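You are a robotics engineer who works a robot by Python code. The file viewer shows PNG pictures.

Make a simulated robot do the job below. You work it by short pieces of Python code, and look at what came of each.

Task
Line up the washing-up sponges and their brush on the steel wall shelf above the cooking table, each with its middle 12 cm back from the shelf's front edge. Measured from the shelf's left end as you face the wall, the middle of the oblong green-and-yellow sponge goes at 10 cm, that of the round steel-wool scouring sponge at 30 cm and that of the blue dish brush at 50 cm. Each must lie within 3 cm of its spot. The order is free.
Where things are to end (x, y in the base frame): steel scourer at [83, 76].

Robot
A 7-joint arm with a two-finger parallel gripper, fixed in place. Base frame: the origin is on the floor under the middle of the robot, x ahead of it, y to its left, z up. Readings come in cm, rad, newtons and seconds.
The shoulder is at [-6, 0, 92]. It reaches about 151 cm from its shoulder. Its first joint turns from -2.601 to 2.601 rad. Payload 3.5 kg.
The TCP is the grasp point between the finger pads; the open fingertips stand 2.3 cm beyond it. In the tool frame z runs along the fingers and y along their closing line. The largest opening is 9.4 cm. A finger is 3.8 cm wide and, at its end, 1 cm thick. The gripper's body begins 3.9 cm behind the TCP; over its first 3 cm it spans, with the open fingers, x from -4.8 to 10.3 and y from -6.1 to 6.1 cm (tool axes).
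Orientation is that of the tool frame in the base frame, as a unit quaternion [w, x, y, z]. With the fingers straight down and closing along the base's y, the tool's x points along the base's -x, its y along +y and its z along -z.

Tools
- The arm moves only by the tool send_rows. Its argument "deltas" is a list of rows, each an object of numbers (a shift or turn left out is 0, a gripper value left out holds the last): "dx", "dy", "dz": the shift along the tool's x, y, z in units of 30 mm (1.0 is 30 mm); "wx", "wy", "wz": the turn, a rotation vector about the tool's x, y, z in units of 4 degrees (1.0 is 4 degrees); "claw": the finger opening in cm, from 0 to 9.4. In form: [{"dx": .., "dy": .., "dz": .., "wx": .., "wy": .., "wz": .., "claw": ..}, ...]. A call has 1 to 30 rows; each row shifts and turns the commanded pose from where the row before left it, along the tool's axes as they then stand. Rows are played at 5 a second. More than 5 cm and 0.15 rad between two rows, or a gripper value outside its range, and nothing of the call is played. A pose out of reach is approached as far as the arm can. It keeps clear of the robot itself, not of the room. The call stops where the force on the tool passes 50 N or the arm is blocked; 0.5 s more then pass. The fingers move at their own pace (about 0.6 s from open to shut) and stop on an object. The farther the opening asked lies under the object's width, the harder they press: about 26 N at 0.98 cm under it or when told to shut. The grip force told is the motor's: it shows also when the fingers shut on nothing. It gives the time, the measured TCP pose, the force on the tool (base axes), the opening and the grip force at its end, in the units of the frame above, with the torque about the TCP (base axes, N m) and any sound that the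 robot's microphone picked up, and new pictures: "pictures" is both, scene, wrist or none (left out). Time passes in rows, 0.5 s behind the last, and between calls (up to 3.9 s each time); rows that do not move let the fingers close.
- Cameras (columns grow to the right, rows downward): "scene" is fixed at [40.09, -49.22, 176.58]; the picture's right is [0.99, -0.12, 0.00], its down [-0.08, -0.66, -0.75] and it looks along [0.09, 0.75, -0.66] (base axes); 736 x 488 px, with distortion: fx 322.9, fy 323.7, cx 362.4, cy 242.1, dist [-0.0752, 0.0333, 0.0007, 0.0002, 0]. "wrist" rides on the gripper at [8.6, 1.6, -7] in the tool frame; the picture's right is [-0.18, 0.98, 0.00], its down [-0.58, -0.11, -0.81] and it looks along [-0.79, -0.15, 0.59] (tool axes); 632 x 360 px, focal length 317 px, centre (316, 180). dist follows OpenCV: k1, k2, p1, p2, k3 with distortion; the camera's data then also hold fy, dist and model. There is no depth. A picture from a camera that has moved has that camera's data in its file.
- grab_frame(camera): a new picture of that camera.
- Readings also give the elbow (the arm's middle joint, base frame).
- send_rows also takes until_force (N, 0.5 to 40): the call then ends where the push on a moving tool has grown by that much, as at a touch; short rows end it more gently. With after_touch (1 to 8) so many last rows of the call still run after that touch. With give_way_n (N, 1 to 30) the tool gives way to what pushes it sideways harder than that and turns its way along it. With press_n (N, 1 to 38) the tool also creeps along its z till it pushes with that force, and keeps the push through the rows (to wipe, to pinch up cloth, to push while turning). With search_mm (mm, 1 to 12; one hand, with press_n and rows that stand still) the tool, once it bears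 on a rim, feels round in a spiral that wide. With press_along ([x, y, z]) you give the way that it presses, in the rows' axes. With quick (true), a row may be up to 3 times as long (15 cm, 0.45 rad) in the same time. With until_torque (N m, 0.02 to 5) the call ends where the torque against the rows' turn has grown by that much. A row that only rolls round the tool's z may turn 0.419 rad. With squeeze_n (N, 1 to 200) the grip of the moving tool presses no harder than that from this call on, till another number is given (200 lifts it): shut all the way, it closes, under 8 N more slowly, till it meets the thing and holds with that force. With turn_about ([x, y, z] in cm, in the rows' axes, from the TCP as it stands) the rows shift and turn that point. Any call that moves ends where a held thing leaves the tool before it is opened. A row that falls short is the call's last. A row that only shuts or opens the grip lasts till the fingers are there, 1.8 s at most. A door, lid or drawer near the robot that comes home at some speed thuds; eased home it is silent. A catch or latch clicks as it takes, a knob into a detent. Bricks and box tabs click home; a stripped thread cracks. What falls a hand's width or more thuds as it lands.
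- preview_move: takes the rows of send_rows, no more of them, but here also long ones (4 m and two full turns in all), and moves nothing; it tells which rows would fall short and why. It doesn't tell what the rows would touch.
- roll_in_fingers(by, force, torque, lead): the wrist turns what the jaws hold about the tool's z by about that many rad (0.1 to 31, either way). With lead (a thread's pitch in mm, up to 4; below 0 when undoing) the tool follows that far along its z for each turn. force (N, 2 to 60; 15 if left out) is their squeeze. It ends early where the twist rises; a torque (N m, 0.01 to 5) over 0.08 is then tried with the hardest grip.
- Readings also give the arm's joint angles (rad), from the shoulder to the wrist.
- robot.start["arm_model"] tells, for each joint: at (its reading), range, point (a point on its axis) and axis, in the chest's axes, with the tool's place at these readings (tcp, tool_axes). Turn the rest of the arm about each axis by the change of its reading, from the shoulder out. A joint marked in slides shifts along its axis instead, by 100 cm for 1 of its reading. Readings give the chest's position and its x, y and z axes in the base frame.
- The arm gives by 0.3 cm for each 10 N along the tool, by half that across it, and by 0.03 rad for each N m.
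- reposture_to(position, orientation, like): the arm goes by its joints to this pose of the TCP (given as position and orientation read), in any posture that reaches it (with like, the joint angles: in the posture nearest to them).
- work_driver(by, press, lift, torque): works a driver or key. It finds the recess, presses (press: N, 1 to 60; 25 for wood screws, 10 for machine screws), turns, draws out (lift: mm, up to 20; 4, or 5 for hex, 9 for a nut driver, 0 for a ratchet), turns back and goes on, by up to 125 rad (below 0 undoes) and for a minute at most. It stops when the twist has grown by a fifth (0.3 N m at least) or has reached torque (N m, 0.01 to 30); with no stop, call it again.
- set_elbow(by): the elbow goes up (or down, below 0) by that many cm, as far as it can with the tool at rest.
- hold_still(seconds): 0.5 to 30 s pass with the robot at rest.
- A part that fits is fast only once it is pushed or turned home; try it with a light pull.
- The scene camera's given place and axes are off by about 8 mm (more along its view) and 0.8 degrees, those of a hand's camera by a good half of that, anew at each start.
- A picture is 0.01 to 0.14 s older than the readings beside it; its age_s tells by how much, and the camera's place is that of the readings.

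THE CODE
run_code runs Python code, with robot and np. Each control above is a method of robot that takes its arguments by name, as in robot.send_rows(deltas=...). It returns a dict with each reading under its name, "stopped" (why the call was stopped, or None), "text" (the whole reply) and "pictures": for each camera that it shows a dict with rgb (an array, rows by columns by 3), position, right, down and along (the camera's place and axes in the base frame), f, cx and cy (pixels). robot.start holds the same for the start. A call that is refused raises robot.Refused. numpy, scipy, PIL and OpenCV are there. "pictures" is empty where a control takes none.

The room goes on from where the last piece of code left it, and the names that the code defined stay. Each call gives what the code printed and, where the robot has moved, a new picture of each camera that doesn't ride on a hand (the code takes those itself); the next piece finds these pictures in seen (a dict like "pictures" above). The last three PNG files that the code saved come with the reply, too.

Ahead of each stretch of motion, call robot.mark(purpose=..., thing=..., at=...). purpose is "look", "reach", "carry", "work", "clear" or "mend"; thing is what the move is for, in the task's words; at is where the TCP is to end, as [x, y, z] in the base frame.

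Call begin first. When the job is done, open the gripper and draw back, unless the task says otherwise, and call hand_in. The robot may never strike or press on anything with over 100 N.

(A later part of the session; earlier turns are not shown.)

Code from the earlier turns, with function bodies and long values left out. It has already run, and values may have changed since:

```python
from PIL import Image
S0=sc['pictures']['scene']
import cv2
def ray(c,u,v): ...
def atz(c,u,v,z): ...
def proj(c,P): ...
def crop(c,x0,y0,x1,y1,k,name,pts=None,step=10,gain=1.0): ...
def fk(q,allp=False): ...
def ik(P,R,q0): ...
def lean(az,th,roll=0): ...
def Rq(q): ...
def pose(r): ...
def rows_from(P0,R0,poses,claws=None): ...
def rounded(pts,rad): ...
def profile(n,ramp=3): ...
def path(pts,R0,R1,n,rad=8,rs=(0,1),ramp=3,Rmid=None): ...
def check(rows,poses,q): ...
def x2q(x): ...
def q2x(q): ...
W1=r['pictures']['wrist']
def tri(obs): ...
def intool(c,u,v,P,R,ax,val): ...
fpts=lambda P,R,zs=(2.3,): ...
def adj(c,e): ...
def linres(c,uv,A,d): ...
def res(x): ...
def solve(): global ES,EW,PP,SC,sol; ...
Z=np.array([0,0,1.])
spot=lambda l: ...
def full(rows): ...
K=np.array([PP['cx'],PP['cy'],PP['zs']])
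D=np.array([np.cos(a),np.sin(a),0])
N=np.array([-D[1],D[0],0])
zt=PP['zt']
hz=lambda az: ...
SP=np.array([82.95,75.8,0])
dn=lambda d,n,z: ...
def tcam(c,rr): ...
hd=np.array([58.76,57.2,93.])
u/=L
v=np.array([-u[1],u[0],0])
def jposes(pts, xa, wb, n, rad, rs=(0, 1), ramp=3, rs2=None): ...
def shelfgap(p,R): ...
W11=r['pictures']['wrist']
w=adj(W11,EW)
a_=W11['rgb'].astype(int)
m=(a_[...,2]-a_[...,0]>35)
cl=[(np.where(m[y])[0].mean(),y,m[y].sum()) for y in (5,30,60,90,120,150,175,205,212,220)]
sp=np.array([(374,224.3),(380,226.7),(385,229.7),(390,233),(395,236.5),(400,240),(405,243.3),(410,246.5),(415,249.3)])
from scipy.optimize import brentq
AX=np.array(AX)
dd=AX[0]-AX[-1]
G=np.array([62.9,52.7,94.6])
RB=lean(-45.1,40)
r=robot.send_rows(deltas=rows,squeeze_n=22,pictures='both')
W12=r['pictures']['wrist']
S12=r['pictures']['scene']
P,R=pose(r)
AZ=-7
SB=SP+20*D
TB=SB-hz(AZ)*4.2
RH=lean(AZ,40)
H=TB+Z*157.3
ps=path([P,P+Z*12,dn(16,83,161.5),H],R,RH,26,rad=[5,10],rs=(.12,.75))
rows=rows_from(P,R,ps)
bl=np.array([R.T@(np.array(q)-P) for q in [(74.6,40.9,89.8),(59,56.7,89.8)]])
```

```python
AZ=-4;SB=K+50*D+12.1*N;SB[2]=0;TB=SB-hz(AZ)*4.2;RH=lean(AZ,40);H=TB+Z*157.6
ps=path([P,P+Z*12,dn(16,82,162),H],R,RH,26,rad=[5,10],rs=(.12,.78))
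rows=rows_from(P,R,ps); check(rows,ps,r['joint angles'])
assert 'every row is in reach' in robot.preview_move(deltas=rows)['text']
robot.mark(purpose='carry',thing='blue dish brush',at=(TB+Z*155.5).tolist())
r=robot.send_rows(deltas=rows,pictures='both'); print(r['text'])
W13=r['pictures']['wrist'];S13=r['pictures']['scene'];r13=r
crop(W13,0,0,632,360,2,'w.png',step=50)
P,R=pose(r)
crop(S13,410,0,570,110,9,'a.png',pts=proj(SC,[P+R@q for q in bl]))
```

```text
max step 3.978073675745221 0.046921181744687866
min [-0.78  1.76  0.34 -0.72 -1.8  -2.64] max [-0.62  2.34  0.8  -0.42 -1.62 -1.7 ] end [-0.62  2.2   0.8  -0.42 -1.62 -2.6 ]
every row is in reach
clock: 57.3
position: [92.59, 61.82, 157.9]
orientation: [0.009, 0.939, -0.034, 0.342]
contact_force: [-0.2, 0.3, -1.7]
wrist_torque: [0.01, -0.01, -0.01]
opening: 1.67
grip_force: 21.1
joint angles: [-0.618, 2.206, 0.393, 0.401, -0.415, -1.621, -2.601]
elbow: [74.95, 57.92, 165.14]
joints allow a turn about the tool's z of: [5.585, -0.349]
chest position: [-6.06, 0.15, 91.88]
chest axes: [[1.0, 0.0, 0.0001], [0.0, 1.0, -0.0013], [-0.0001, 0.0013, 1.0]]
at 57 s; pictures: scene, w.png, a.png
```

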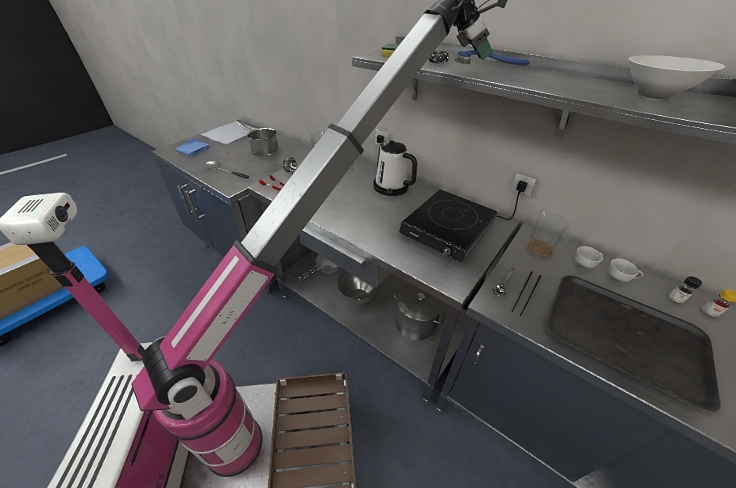

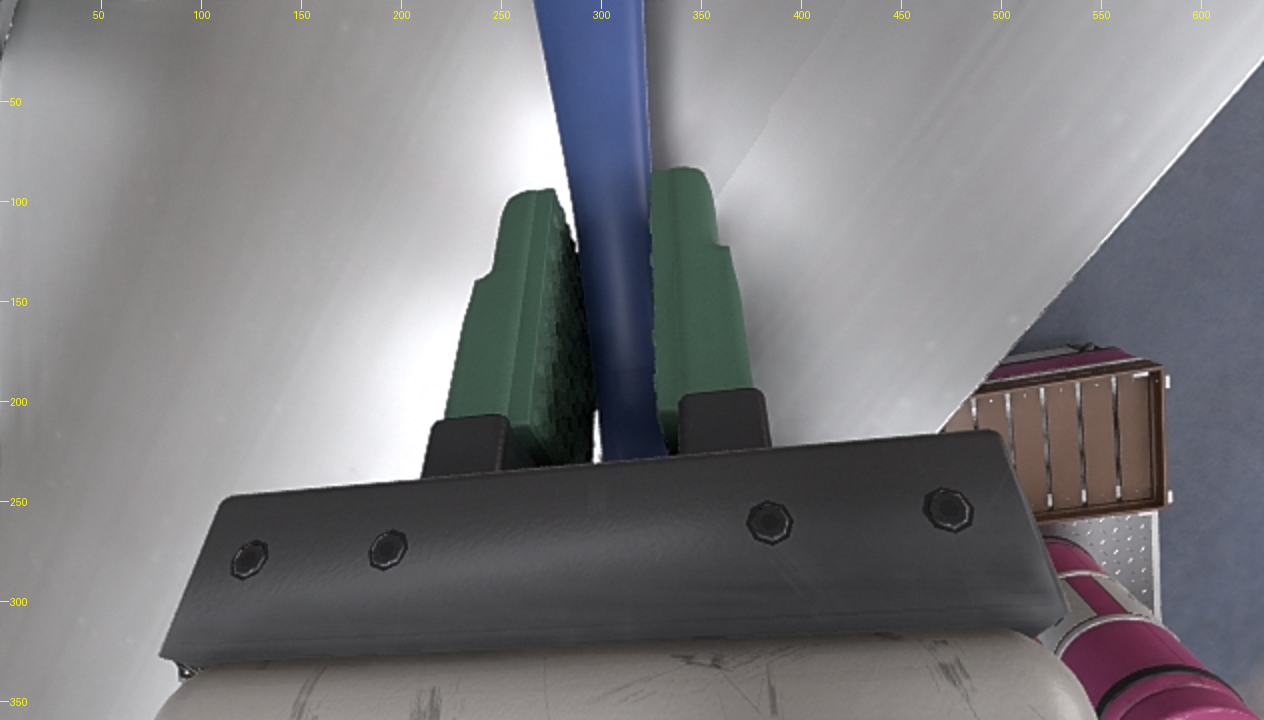

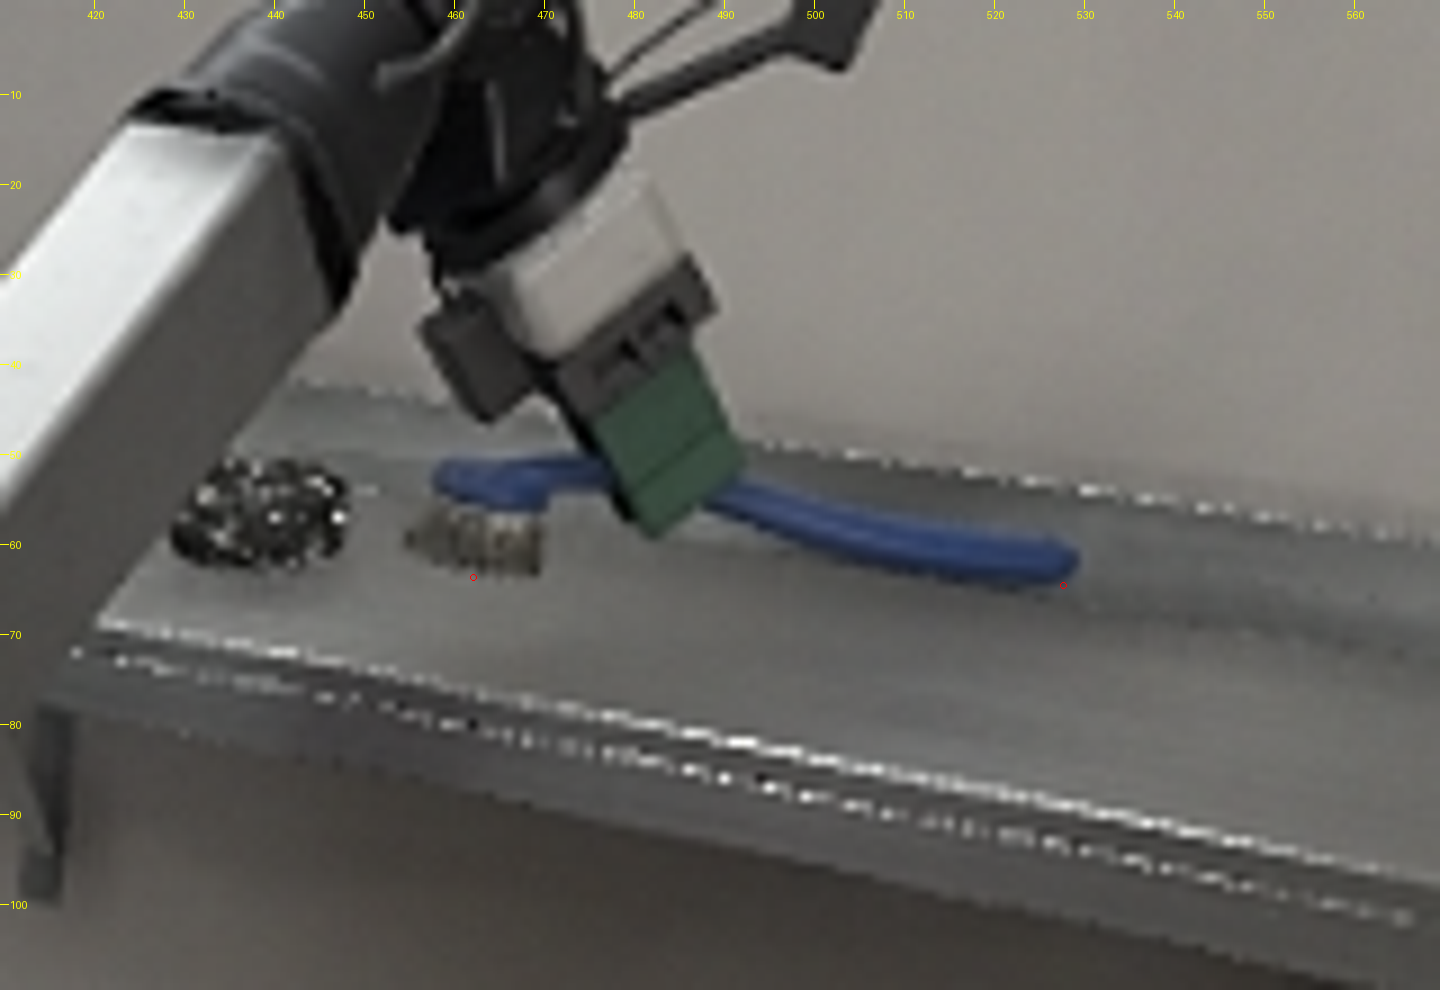

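```python
P,R=pose(r); T=TB+Z*154.9
ps=path([P,T],R,RH,10,ramp=1)
robot.mark(purpose='carry',thing='blue dish brush',at=(TB+Z*155.4).tolist())
r=robot.send_rows(deltas=rows_from(P,R,ps),until_force=2.5,pictures='both'); print(r['text'])
W14=r['pictures']['wrist'];S14=r['pictures']['scene'];r14=r
crop(W14,0,0,632,360,2,'w.png',step=50)
P,R=pose(r)
crop(S14,410,0,570,110,9,'a.png',pts=proj(SC,[np.r_[(P+R@q)[:2],K[2]] for q in bl]))
```

```text
clock: 59.8
position: [93.03, 61.71, 155.39]
orientation: [0.014, 0.939, -0.032, 0.342]
contact_force: [-0.1, -0.4, -1.3]
wrist_torque: [0.0, 0.01, 0.0]
opening: 1.67
grip_force: 21.7
joint angles: [-0.616, 2.19, 0.387, 0.396, -0.421, -1.611, -2.602]
elbow: [75.3, 57.47, 163.12]
joints allow a turn about the tool's z of: [5.585, -0.349]
chest position: [-6.06, 0.14, 91.88]
chest axes: [[1.0, 0.0, 0.0001], [0.0, 1.0, -0.0012], [-0.0001, 0.0012, 1.0]]
stopped in row 10: the force on the tool changed by as much as was asked; the commanded pose now lies on the row's line, as far along as the tool got
at 60 s; pictures: scene, w.png, a.png
```

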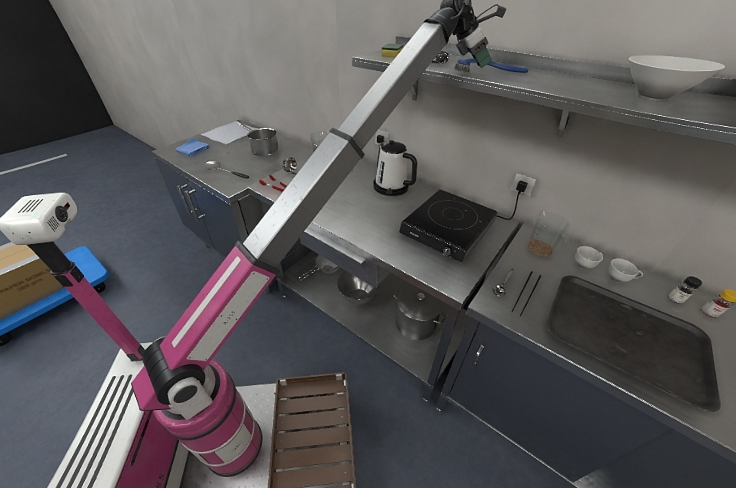

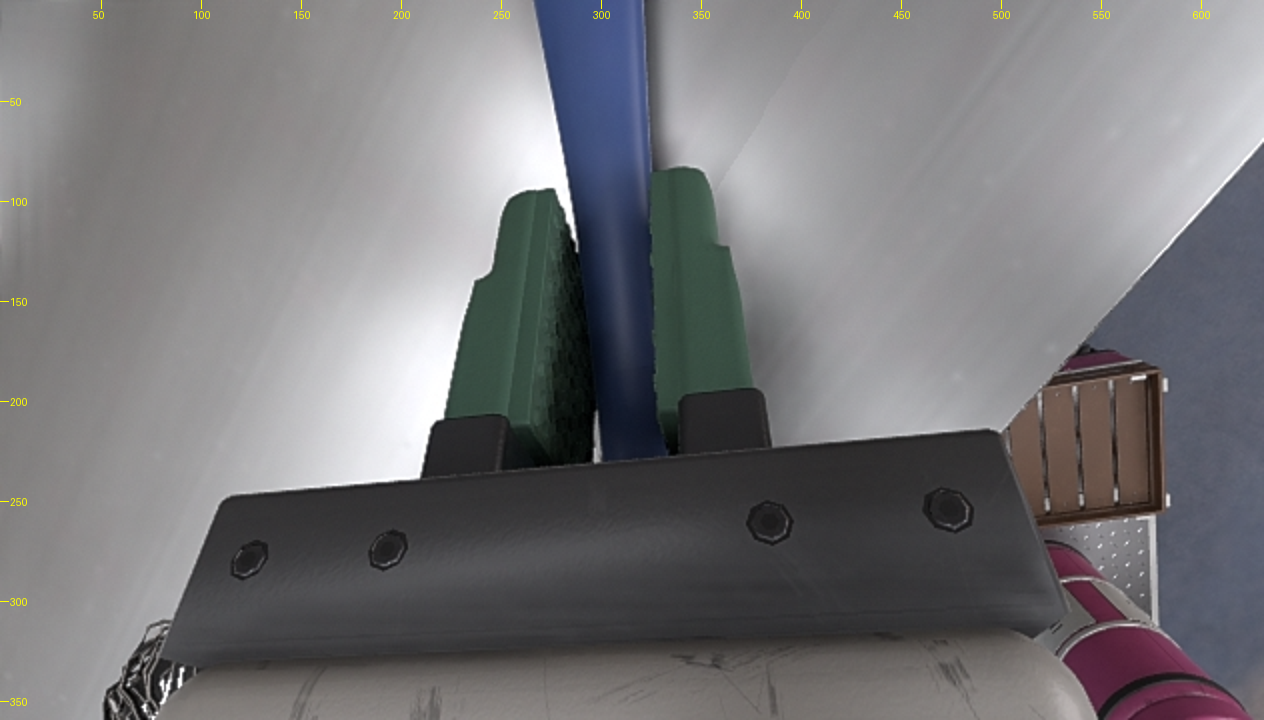

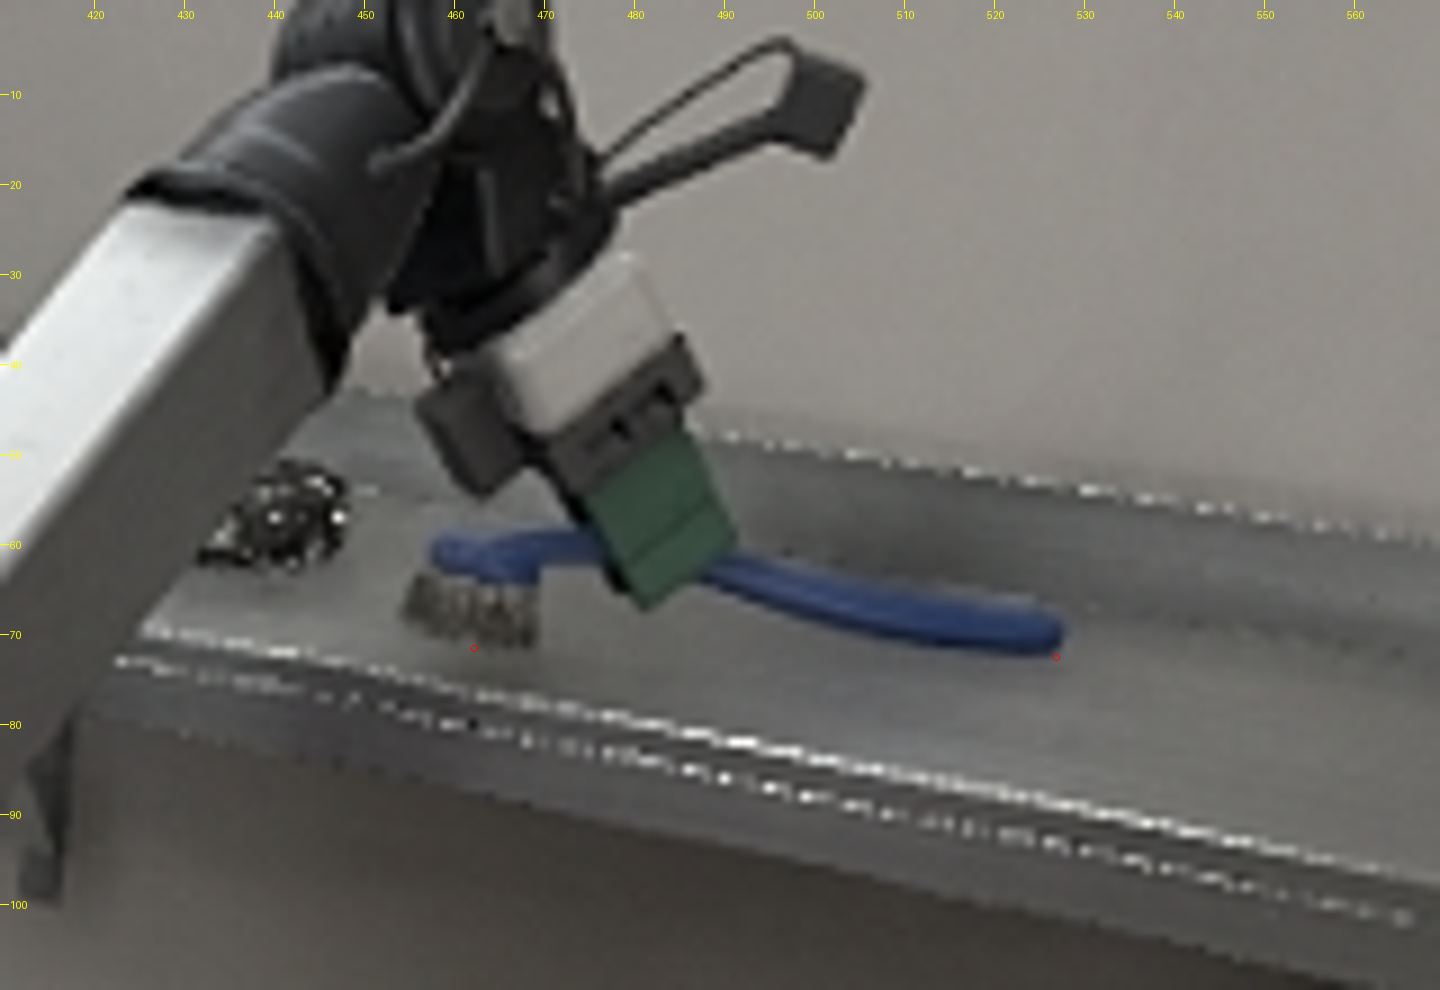

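```python
P,R=pose(r);A1=P-R[:,2]*9;A2=A1-hz(33)*19-Z*1
ps=path([P,A1,A2],R,R,11,rad=4,ramp=2.5)
rows=[dict(claw=9.4)]+rows_from(P,R,ps)
t=robot.preview_move(deltas=rows)['text'];print(t);assert 'every row is in reach' in t
robot.mark(purpose='clear',thing='blue dish brush',at=A2.tolist())
r=robot.send_rows(deltas=rows,pictures='both'); print(r['text'])
W15=r['pictures']['wrist'];S15=r['pictures']['scene']
crop(W15,0,0,632,360,2,'w.png',step=50)
crop(S15,340,0,570,120,6,'a.png',pts=proj(SC,[K+l*D+12*N+Z*1.8 for l in(10,30,50)]))
df=np.abs(cv2.GaussianBlur(S15['rgb'],(3,3),0).astype(int)-cv2.GaussianBlur(S0['rgb'],(3,3),0).astype(int)).max(2)
Image.fromarray(np.clip(df*4,0,255).astype(np.uint8)).resize((1472,976)).save('d.png')
```

```text
every row is in reach
clock: 63.2
position: [71.12, 51.74, 161.24]
orientation: [0.013, 0.939, -0.03, 0.341]
contact_force: [-0.6, -0.8, 0.3]
wrist_torque: [-0.02, 0.03, -0.03]
opening: 9.38
grip_force: 0.0
joint angles: [-0.67, 2.346, 0.316, 0.325, -0.459, -1.77, -2.634]
elbow: [54.8, 47.91, 167.32]
joints allow a turn about the tool's z of: [5.585, -0.349]
chest position: [-6.08, 0.13, 91.88]
chest axes: [[1.0, 0.0, 0.0003], [0.0, 1.0, -0.0011], [-0.0003, 0.0011, 1.0]]
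at 63 s; pictures: scene, w.png, a.png, d.png
```

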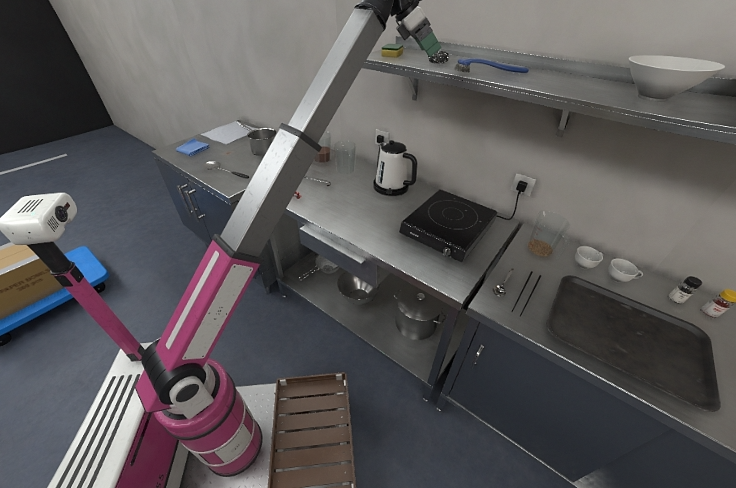

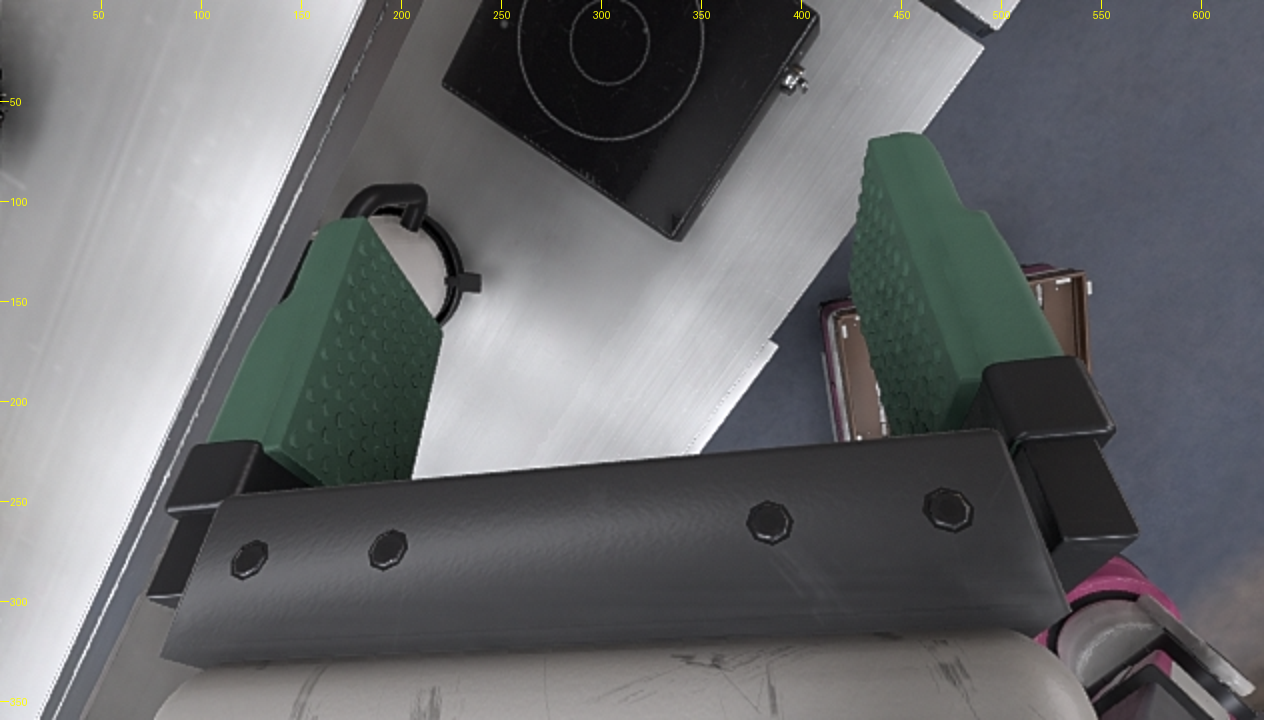

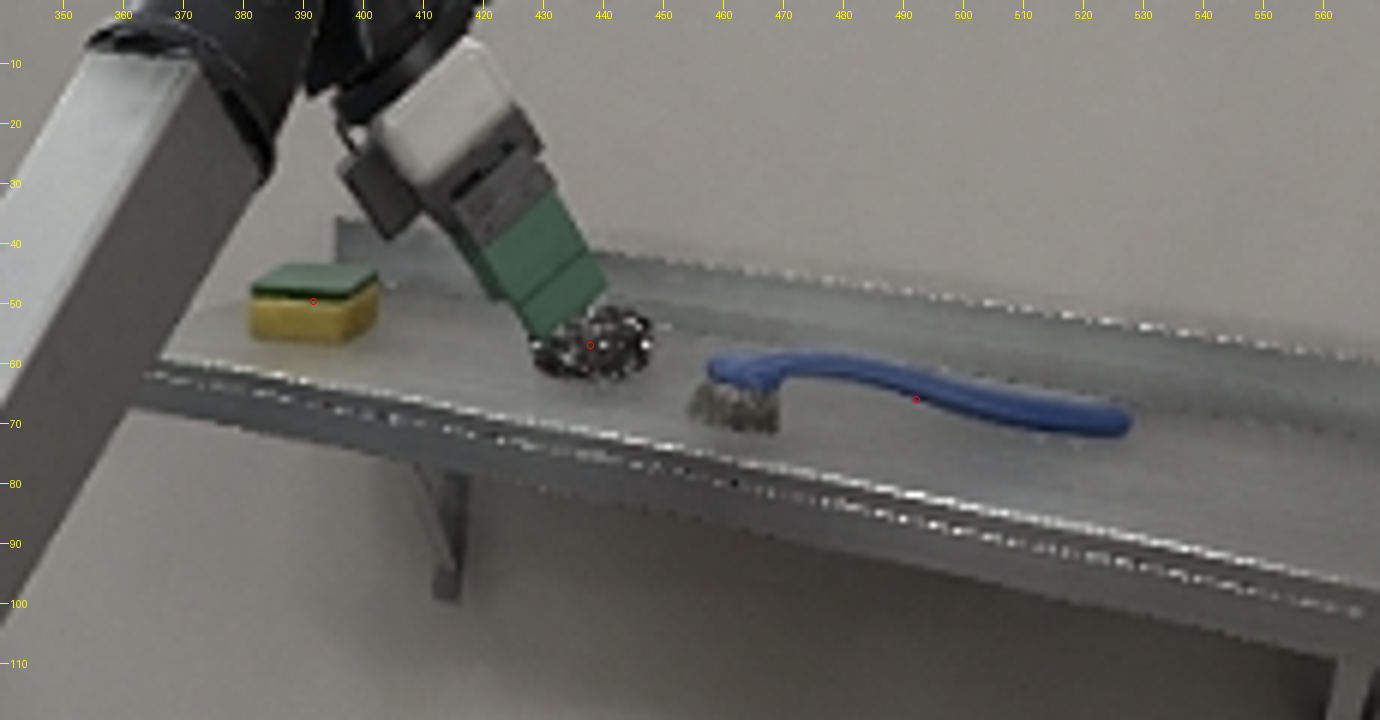

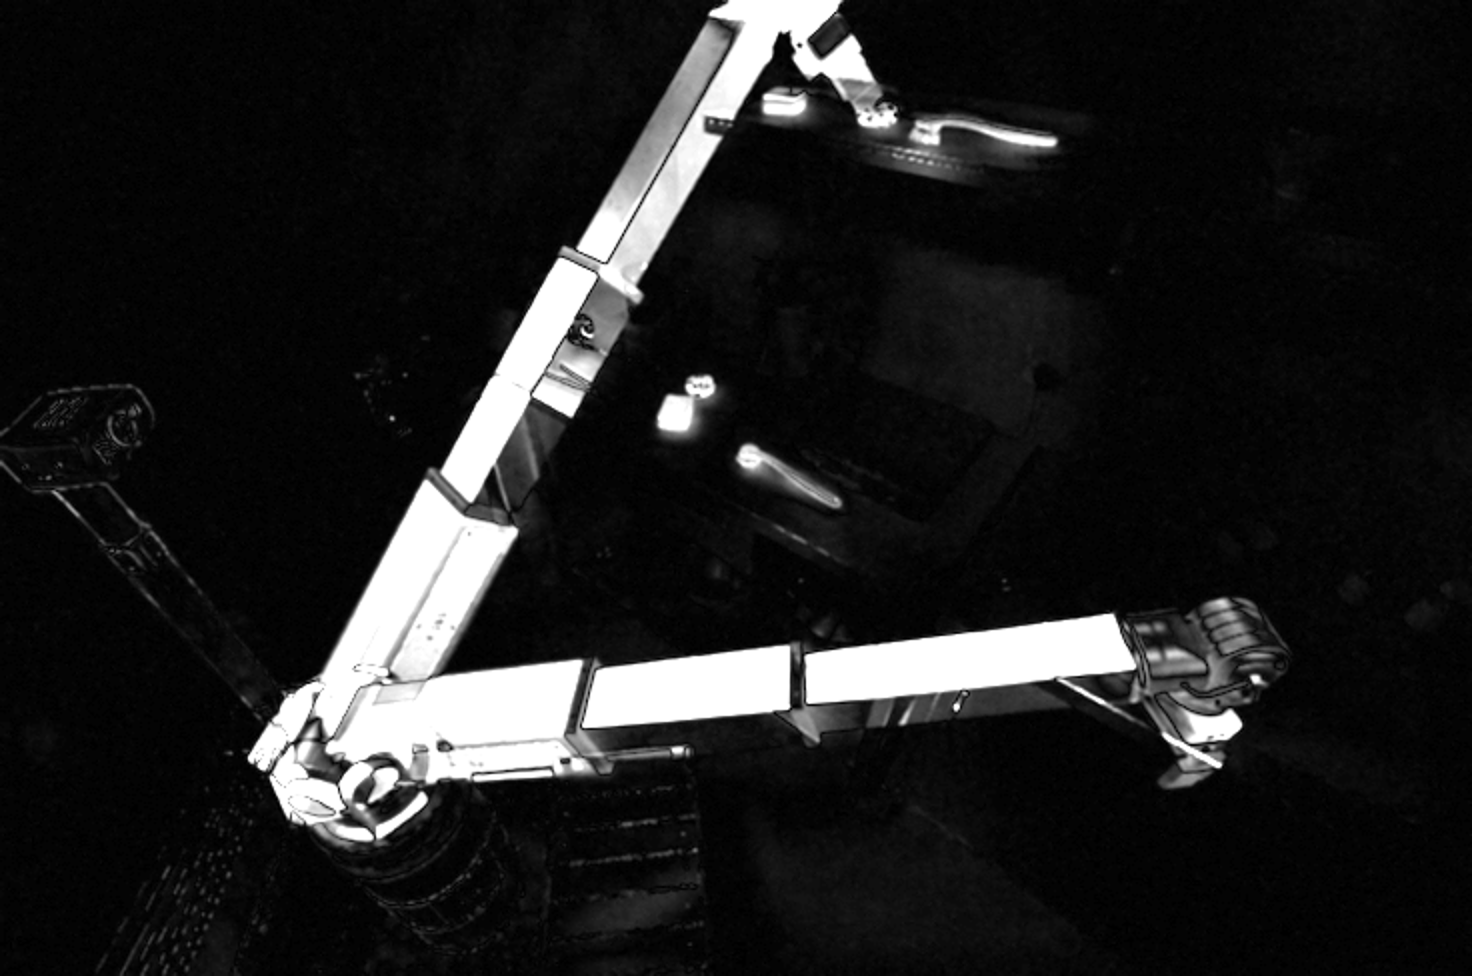

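Request:
hand_in()

```text
Handed in.
```

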